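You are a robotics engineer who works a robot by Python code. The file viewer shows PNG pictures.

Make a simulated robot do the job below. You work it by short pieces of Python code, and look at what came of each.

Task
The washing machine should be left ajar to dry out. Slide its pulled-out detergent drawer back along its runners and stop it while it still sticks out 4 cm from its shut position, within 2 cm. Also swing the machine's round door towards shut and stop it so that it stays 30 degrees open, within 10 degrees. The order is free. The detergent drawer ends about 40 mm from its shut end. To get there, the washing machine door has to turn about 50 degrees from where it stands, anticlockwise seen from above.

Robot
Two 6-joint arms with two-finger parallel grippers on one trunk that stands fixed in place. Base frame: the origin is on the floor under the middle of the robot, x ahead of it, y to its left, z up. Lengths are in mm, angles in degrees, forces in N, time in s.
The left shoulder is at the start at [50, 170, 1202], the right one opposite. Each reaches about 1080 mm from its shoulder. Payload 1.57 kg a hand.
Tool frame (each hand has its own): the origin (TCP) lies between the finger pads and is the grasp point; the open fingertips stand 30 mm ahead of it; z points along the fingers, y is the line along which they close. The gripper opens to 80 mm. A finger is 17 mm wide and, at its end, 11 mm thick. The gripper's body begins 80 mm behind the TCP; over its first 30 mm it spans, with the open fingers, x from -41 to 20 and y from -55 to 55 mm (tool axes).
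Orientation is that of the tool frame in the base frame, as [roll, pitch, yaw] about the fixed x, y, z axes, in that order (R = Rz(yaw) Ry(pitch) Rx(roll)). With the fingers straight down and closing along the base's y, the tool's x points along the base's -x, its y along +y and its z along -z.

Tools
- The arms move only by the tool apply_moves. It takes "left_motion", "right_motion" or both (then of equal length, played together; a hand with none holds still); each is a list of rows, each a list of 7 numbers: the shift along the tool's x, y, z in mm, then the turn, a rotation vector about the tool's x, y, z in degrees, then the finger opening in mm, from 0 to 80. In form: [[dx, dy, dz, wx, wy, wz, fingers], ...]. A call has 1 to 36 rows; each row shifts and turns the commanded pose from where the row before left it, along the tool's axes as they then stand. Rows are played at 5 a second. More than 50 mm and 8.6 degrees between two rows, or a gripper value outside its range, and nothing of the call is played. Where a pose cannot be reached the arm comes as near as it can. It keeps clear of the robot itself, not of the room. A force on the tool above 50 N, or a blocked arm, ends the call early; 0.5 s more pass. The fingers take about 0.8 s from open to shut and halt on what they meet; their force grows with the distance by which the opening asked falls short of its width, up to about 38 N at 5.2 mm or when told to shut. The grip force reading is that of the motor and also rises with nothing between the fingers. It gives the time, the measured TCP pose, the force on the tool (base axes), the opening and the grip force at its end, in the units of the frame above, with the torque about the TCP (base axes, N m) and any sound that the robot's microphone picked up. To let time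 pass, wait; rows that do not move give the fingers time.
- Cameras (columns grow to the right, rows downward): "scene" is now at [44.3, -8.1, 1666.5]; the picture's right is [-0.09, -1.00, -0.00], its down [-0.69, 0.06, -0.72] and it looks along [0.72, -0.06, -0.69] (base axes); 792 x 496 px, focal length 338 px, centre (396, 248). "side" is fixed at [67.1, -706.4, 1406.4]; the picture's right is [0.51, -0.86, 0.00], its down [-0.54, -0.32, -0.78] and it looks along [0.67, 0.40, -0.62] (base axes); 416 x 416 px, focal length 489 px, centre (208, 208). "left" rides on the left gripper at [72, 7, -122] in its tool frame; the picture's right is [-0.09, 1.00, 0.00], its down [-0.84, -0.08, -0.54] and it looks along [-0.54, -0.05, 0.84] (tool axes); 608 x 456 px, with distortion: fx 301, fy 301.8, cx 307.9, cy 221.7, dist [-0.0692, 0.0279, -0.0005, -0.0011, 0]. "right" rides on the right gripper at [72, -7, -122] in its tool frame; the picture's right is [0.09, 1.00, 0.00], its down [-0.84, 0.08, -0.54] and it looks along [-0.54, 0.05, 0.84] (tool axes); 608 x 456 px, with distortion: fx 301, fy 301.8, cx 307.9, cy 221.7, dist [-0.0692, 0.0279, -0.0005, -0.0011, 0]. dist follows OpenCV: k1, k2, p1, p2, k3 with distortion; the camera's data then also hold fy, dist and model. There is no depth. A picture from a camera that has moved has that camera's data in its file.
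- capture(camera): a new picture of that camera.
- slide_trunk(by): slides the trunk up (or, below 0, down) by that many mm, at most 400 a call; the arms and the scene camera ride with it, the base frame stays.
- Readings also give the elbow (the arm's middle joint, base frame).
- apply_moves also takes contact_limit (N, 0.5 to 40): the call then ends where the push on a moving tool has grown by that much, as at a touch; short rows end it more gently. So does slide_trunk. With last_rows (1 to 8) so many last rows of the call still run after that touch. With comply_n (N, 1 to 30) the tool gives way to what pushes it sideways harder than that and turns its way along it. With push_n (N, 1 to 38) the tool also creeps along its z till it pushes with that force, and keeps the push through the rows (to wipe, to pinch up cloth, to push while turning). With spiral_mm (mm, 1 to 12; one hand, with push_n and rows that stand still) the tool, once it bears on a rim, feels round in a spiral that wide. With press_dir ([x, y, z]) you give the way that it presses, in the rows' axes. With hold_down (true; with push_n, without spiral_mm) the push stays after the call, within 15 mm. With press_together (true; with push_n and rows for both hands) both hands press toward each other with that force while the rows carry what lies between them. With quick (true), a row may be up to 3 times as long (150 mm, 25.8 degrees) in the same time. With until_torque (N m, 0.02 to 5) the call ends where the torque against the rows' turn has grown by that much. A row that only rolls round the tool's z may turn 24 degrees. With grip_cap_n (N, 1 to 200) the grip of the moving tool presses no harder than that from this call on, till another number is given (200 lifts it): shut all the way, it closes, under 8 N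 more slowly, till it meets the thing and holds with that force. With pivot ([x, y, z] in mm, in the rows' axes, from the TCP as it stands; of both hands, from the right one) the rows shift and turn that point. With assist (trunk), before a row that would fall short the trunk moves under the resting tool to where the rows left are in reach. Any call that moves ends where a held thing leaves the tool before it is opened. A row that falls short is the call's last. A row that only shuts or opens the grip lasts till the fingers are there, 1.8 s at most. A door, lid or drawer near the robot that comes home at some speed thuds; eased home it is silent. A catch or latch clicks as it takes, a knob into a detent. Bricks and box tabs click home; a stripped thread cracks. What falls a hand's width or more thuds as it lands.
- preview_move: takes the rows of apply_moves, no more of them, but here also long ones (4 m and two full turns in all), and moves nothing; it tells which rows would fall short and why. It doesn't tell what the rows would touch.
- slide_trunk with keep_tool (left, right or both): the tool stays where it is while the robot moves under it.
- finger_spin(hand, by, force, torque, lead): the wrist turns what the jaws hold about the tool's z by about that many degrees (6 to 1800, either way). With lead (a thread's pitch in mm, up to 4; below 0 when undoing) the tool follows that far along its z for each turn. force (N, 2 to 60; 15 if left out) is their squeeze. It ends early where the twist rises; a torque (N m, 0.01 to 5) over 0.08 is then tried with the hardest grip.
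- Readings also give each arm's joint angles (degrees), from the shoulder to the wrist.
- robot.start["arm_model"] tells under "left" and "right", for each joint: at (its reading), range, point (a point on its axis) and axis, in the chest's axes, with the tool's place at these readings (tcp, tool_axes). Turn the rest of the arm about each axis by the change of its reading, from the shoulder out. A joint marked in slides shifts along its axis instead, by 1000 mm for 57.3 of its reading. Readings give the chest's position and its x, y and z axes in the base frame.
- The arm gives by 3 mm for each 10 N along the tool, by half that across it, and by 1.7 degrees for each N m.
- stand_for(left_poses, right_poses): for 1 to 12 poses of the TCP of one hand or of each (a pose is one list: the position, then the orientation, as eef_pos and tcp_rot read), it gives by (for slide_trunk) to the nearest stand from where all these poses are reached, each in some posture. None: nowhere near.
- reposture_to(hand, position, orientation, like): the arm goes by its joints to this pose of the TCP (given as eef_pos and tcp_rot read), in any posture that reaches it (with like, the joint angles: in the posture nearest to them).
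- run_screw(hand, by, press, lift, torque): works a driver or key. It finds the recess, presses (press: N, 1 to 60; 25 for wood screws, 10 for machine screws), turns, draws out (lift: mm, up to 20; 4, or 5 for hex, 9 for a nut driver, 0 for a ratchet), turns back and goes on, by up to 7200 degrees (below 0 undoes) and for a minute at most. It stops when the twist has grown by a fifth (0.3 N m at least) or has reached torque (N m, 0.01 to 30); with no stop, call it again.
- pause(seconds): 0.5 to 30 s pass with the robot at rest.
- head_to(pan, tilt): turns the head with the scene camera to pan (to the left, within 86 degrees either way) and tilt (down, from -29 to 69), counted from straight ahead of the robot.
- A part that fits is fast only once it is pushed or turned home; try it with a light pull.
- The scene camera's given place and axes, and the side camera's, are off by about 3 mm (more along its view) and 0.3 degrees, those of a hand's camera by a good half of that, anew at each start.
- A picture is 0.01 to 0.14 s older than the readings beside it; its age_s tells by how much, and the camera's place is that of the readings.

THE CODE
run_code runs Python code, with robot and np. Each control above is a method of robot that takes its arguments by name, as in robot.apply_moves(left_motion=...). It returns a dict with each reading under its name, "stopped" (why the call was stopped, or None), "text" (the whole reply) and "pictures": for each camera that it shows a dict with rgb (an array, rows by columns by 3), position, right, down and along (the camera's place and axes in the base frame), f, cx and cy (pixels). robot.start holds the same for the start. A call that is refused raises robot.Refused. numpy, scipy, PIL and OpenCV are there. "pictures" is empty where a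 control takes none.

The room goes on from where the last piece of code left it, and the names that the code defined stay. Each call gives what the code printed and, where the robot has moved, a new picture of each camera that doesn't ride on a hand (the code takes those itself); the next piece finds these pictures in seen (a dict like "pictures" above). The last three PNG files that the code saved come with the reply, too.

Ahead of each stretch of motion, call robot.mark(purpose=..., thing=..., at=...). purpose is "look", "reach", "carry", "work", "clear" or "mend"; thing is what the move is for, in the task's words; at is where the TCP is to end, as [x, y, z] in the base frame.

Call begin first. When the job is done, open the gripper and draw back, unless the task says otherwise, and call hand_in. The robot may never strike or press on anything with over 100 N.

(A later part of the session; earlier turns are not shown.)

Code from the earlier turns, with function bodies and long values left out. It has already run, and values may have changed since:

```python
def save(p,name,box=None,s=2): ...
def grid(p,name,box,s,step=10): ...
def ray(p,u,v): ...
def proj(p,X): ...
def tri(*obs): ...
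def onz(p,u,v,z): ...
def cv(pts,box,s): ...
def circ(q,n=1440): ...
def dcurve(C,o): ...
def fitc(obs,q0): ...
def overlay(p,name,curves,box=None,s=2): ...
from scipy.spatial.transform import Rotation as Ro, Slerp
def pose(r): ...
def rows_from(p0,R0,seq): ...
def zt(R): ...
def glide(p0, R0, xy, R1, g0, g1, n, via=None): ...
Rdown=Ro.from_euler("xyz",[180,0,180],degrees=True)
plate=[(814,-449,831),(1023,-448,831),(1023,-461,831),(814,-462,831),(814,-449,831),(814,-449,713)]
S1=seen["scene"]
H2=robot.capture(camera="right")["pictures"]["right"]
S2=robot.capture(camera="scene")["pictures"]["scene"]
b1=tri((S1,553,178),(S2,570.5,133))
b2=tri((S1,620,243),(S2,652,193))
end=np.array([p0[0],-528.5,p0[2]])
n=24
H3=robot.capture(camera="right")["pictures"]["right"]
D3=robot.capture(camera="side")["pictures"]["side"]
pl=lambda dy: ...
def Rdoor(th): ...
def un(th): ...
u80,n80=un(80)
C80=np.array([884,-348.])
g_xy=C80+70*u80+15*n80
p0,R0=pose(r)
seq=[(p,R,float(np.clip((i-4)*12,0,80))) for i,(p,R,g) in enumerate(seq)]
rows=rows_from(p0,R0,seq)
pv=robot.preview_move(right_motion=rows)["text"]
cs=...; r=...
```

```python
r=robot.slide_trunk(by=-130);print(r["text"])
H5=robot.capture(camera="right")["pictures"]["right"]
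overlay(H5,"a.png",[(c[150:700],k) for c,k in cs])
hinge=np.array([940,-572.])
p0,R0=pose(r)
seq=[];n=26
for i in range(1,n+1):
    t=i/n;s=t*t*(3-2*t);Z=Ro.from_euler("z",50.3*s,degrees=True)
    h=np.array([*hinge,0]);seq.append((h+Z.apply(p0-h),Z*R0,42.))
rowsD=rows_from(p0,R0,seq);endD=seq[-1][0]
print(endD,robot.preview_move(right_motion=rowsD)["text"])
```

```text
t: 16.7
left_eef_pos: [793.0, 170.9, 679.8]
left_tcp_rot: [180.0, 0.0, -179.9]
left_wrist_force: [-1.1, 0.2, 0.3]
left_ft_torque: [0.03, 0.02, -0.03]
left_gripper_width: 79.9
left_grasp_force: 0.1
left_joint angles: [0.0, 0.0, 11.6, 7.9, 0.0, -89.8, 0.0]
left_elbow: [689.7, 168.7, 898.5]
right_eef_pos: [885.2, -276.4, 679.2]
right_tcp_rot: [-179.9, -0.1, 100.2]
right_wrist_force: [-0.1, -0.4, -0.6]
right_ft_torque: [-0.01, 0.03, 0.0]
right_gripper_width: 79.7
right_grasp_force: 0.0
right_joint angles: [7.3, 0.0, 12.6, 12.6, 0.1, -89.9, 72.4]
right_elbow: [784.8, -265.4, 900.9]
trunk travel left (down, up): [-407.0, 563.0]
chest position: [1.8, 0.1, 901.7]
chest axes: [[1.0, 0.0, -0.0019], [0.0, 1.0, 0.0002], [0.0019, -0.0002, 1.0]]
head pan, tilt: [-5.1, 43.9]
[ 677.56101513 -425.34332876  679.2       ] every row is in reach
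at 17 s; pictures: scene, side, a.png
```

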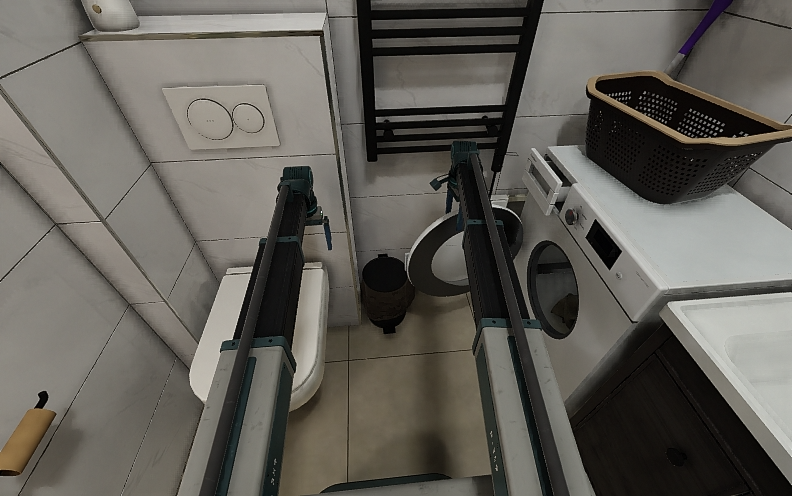

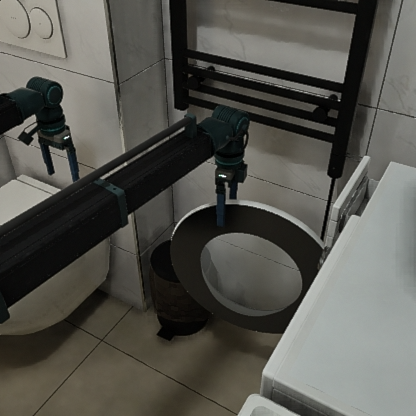

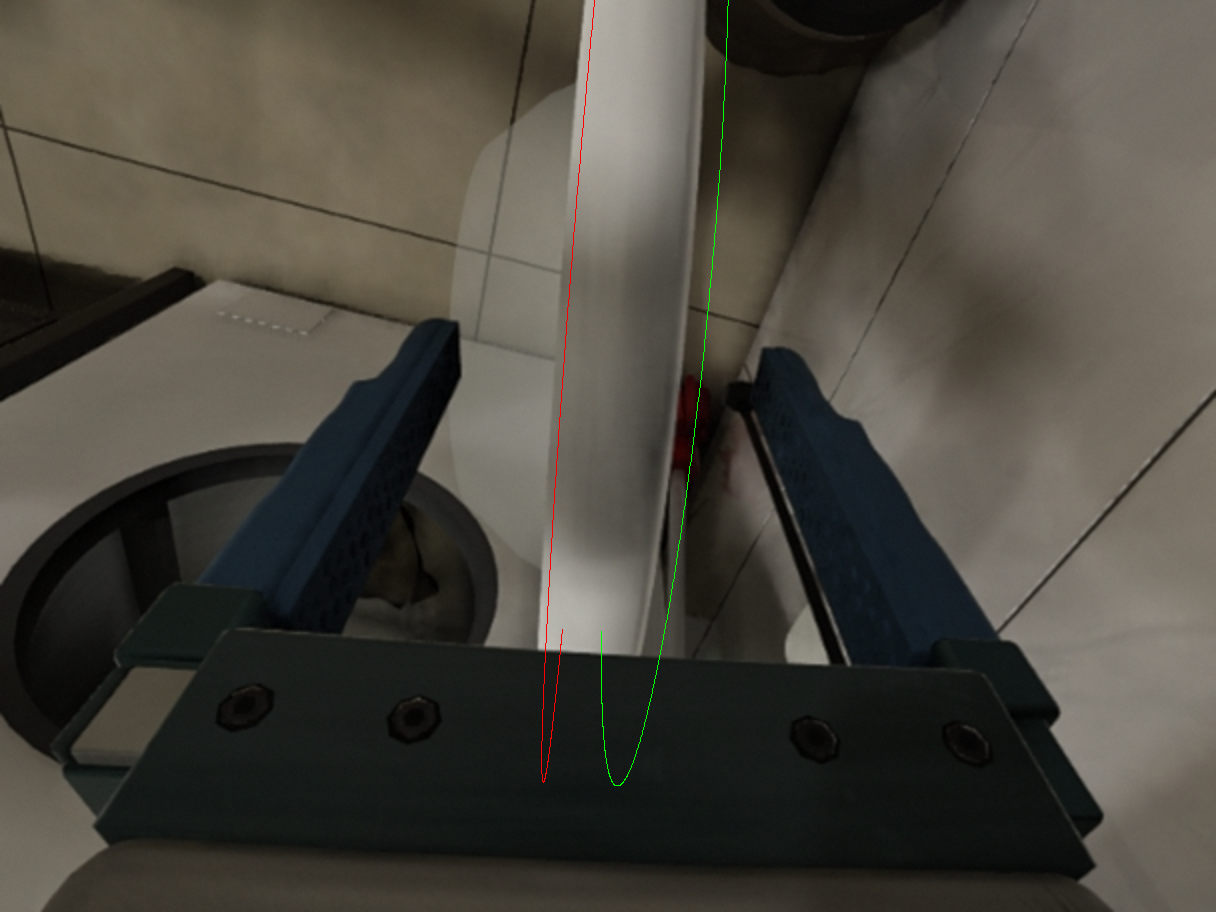

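```python
seq=[];n=26
for i in range(1,n+1):
    t=i/n;s=t*t*(3-2*t);Z=Ro.from_euler("z",51*s,degrees=True)
    h=np.array([*hinge,0]);seq.append((h+Z.apply(p0-h),Z*R0,40.))
rowsD=rows_from(p0,R0,seq);endD=seq[-1][0]
robot.mark(purpose="work",thing="washing machine door",at=[float(x) for x in endD])
r=robot.apply_moves(right_motion=rowsD);print(r["text"])
H6=robot.capture(camera="right")["pictures"]["right"]
D6=robot.capture(camera="side")["pictures"]["side"]
S6=robot.capture(camera="scene")["pictures"]["scene"]
def doorc(th,C=C80):
    c=hinge+Ro.from_euler("z",80-th,degrees=True).apply([*(C-hinge),0])[:2]
    return circ([*c,474,th,225])
cs=[(doorc(30),"red"),(doorc(20),"cyan"),(doorc(40),"lime")]
overlay(H6,"a.png",[(c[150:700],k) for c,k in cs])
overlay(D6,"b.png",cs,(100,130,416,416),3.5)
overlay(S6,"c.png",cs,(420,130,680,420),4)
```

```text
t: 22.3
left_eef_pos: [793.1, 170.7, 680.1]
left_tcp_rot: [180.0, 0.0, -179.9]
left_wrist_force: [-0.1, -0.2, 0.8]
left_ft_torque: [-0.01, -0.02, -0.01]
left_gripper_width: 79.9
left_grasp_force: 0.1
left_joint angles: [0.0, 0.0, 11.6, 7.9, 0.0, -89.8, 0.0]
left_elbow: [690.9, 172.5, 902.5]
right_eef_pos: [676.9, -429.1, 679.8]
right_tcp_rot: [-179.8, -0.1, 151.2]
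right_wrist_force: [0.7, -0.2, -0.5]
right_ft_torque: [-0.03, -0.06, 0.0]
right_gripper_width: 39.7
right_grasp_force: 0.0
right_joint angles: [22.5, 0.0, 7.9, 7.9, -0.1, -90.0, 6.4]
right_elbow: [582.2, -388.9, 900.9]
right joints allow a turn about the tool's z of: [160.0, -170.0]
trunk travel left (down, up): [-407.0, 563.0]
chest position: [1.6, -0.2, 901.7]
chest axes: [[1.0, 0.0, -0.0016], [0.0, 1.0, 0.0004], [0.0016, -0.0004, 1.0]]
head pan, tilt: [-5.1, 43.9]
at 22 s; pictures: scene, side, a.png, b.png, c.png
```

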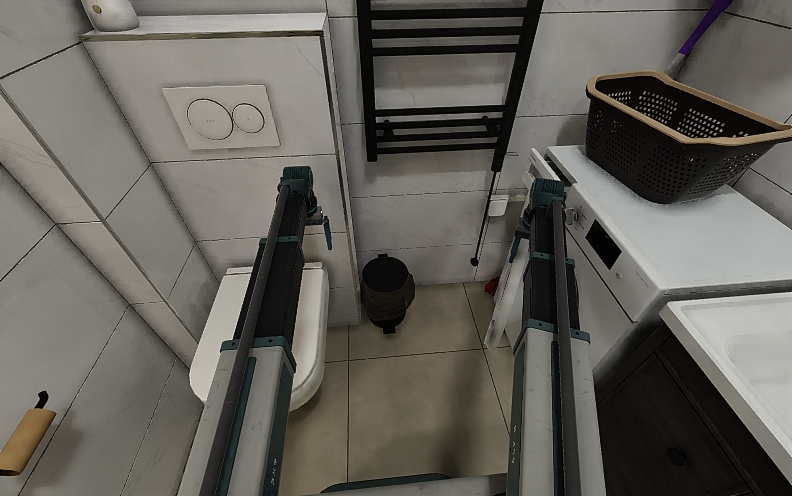

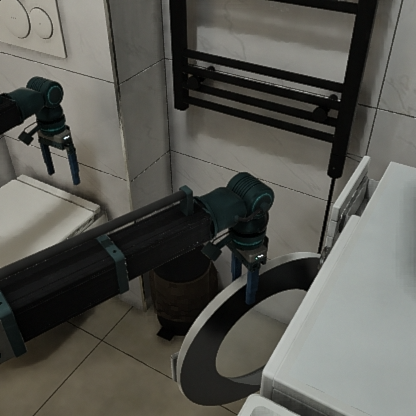

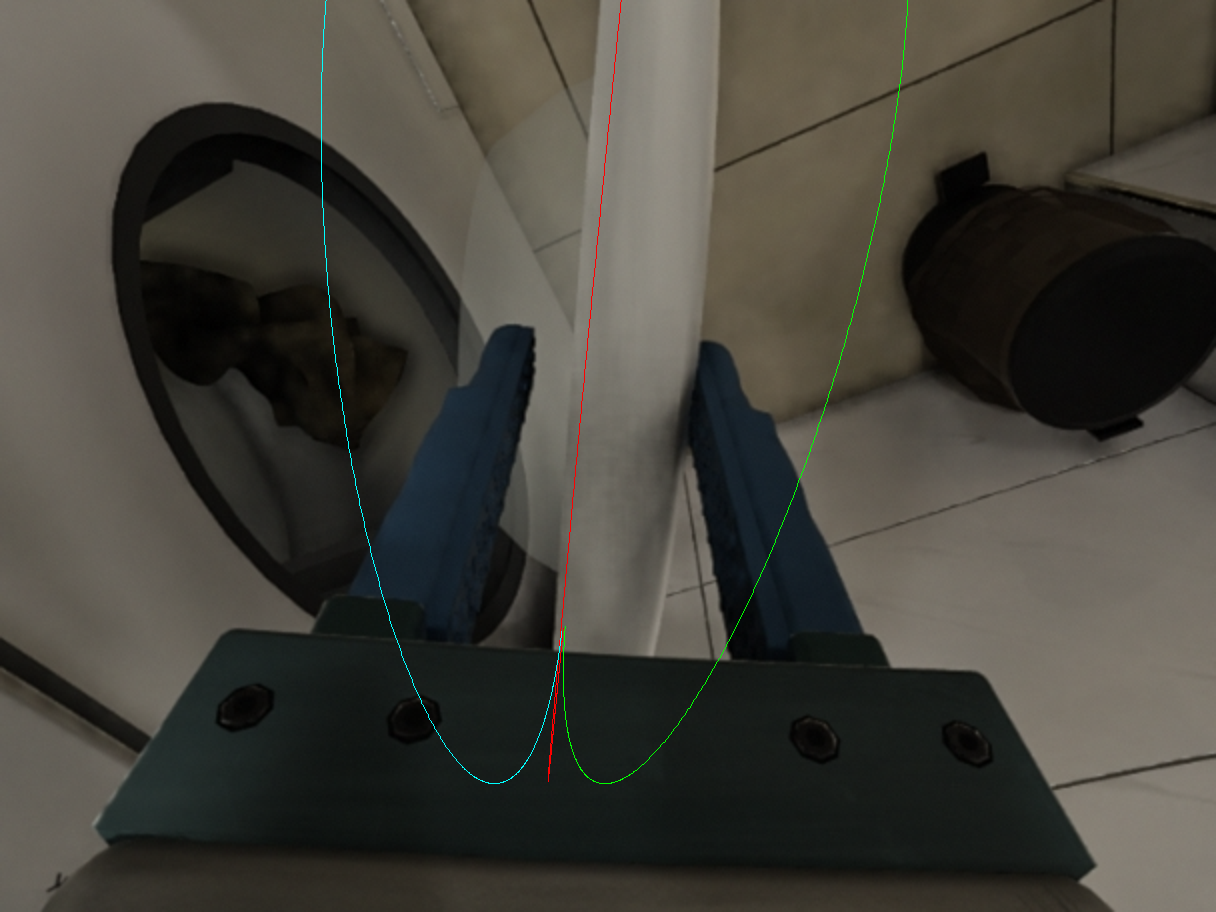

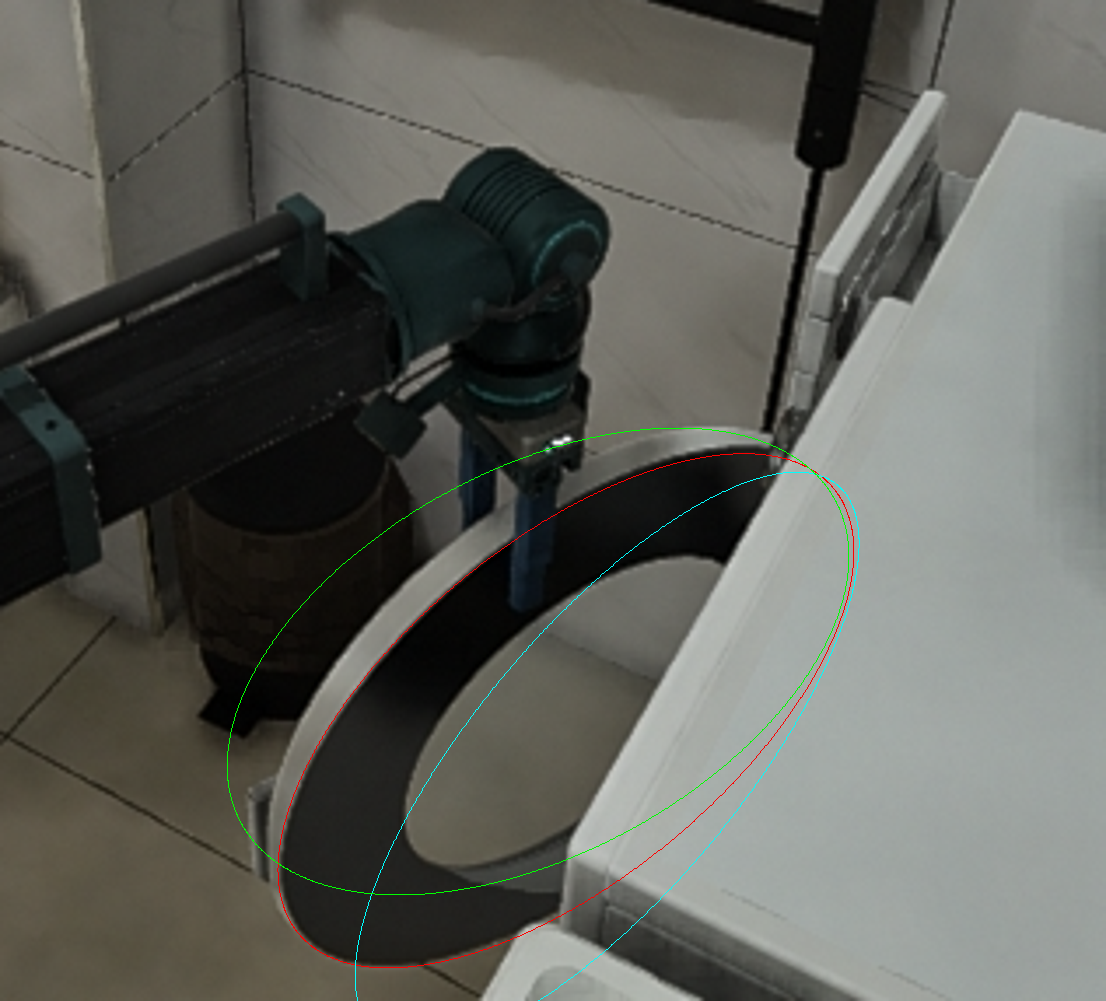

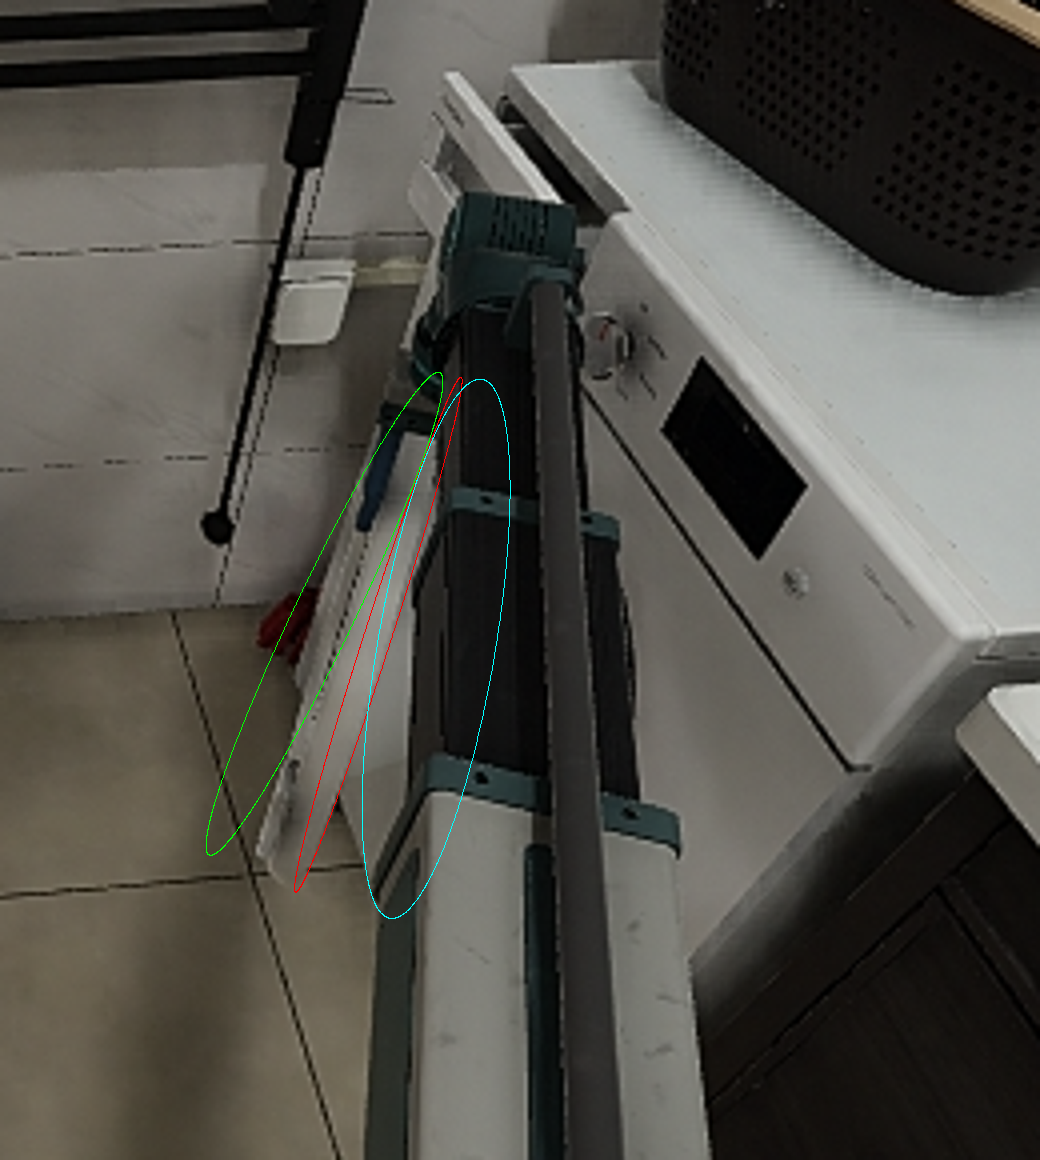

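```python
p0,R0=pose(r)
robot.mark(purpose="clear",thing="washing machine door",at=[float(p0[0]),float(p0[1]),float(p0[2]+250)])
r=robot.apply_moves(right_motion=[[0,0,0,0,0,0,80]])
r=robot.slide_trunk(by=250);print(r["text"])
H7=robot.capture(camera="right")["pictures"]["right"]
D7=robot.capture(camera="side")["pictures"]["side"]
overlay(H7,"a.png",[(c[0:700],k) for c,k in cs]+[(pl(-92),"red")])
overlay(D7,"b.png",cs+[(pl(-92),"red")],(130,130,416,416),4)
```

```text
t: 26.6
left_eef_pos: [793.6, 170.2, 929.5]
left_tcp_rot: [180.0, 0.0, -179.9]
left_wrist_force: [0.4, 0.3, -0.3]
left_ft_torque: [-0.02, 0.0, 0.0]
left_gripper_width: 79.9
left_grasp_force: 0.0
left_joint angles: [0.0, 0.0, 11.6, 7.9, 0.0, -89.9, 0.0]
left_elbow: [691.5, 168.1, 1151.2]
right_eef_pos: [675.7, -428.9, 930.8]
right_tcp_rot: [-179.8, 0.1, 151.2]
right_wrist_force: [0.1, 0.8, -0.2]
right_ft_torque: [0.01, 0.0, 0.05]
right_gripper_width: 79.9
right_grasp_force: 0.0
right_joint angles: [22.5, 0.0, 7.9, 7.9, -0.1, -89.8, 6.4]
right_elbow: [582.1, -390.3, 1150.3]
trunk travel left (down, up): [-657.0, 313.0]
chest position: [2.6, 0.4, 1151.9]
chest axes: [[1.0, 0.0, -0.0016], [0.0, 1.0, 0.0004], [0.0016, -0.0004, 1.0]]
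head pan, tilt: [-5.1, 43.9]
at 27 s; pictures: scene, side, a.png, b.png
```

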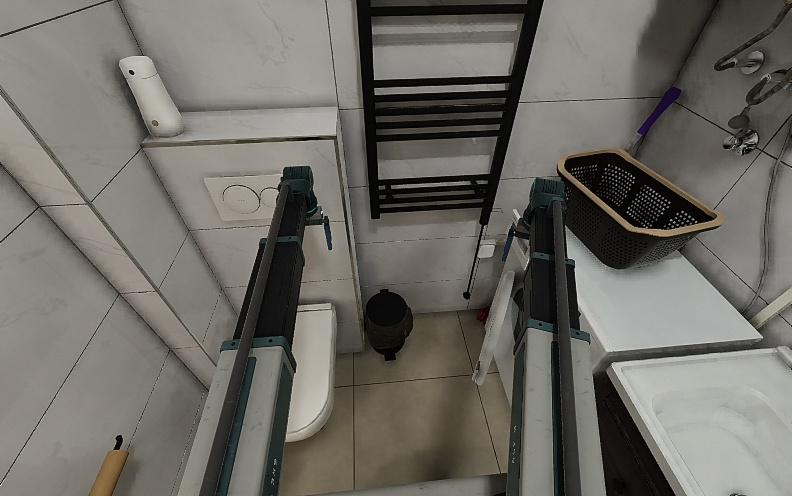

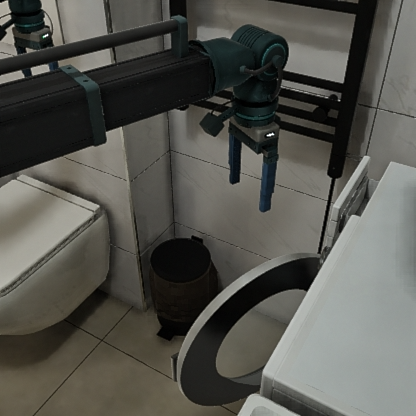

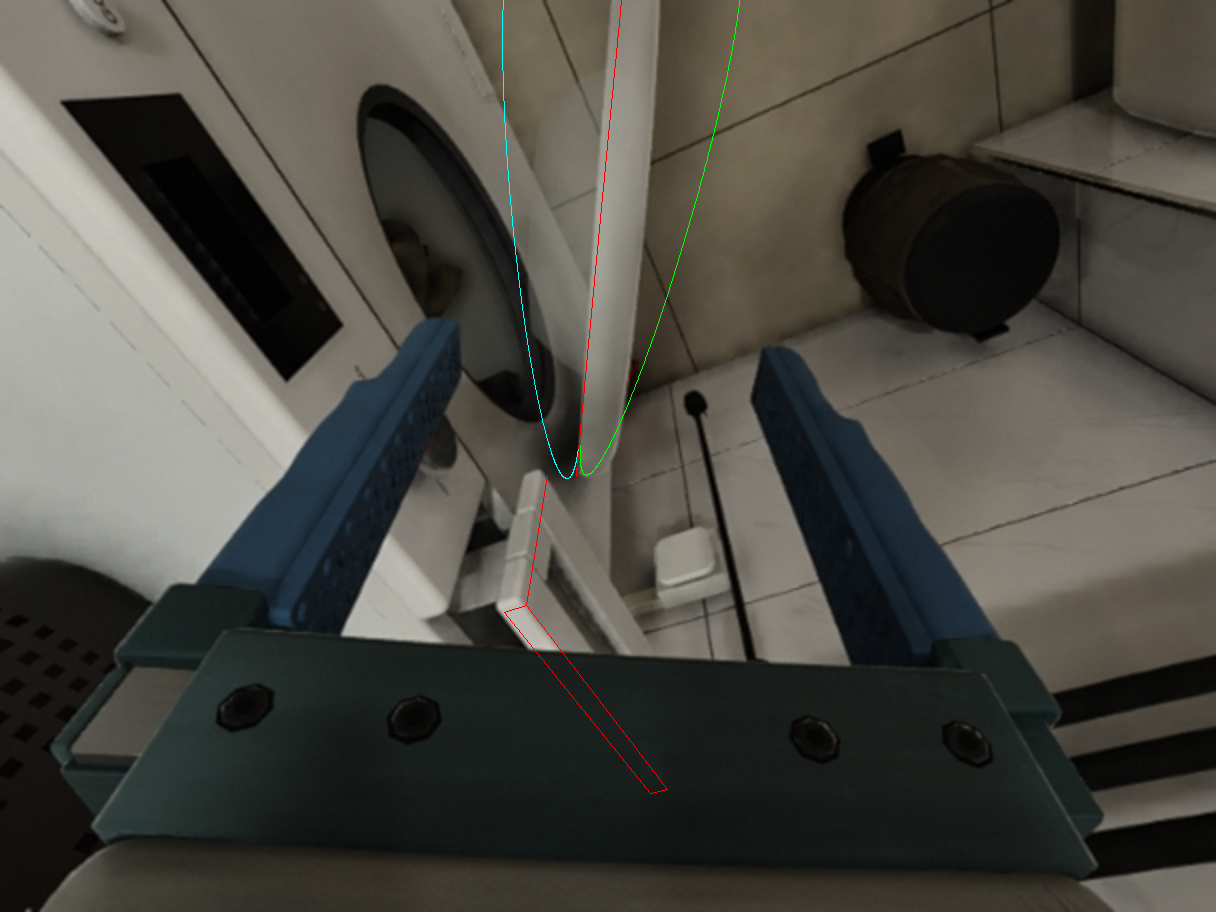

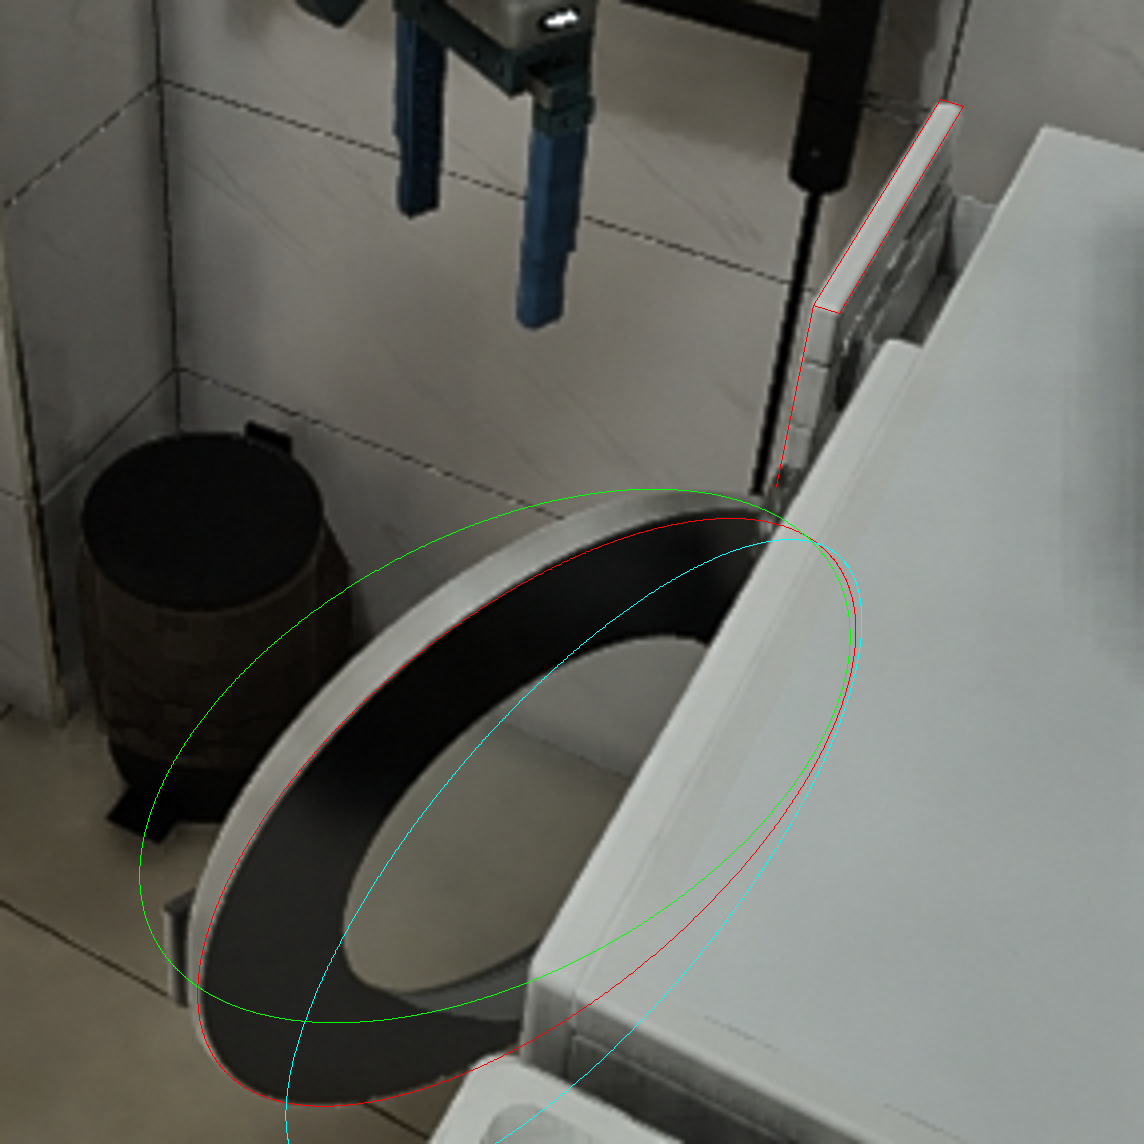

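Request:
hand_in()

```text
Handed in.
```

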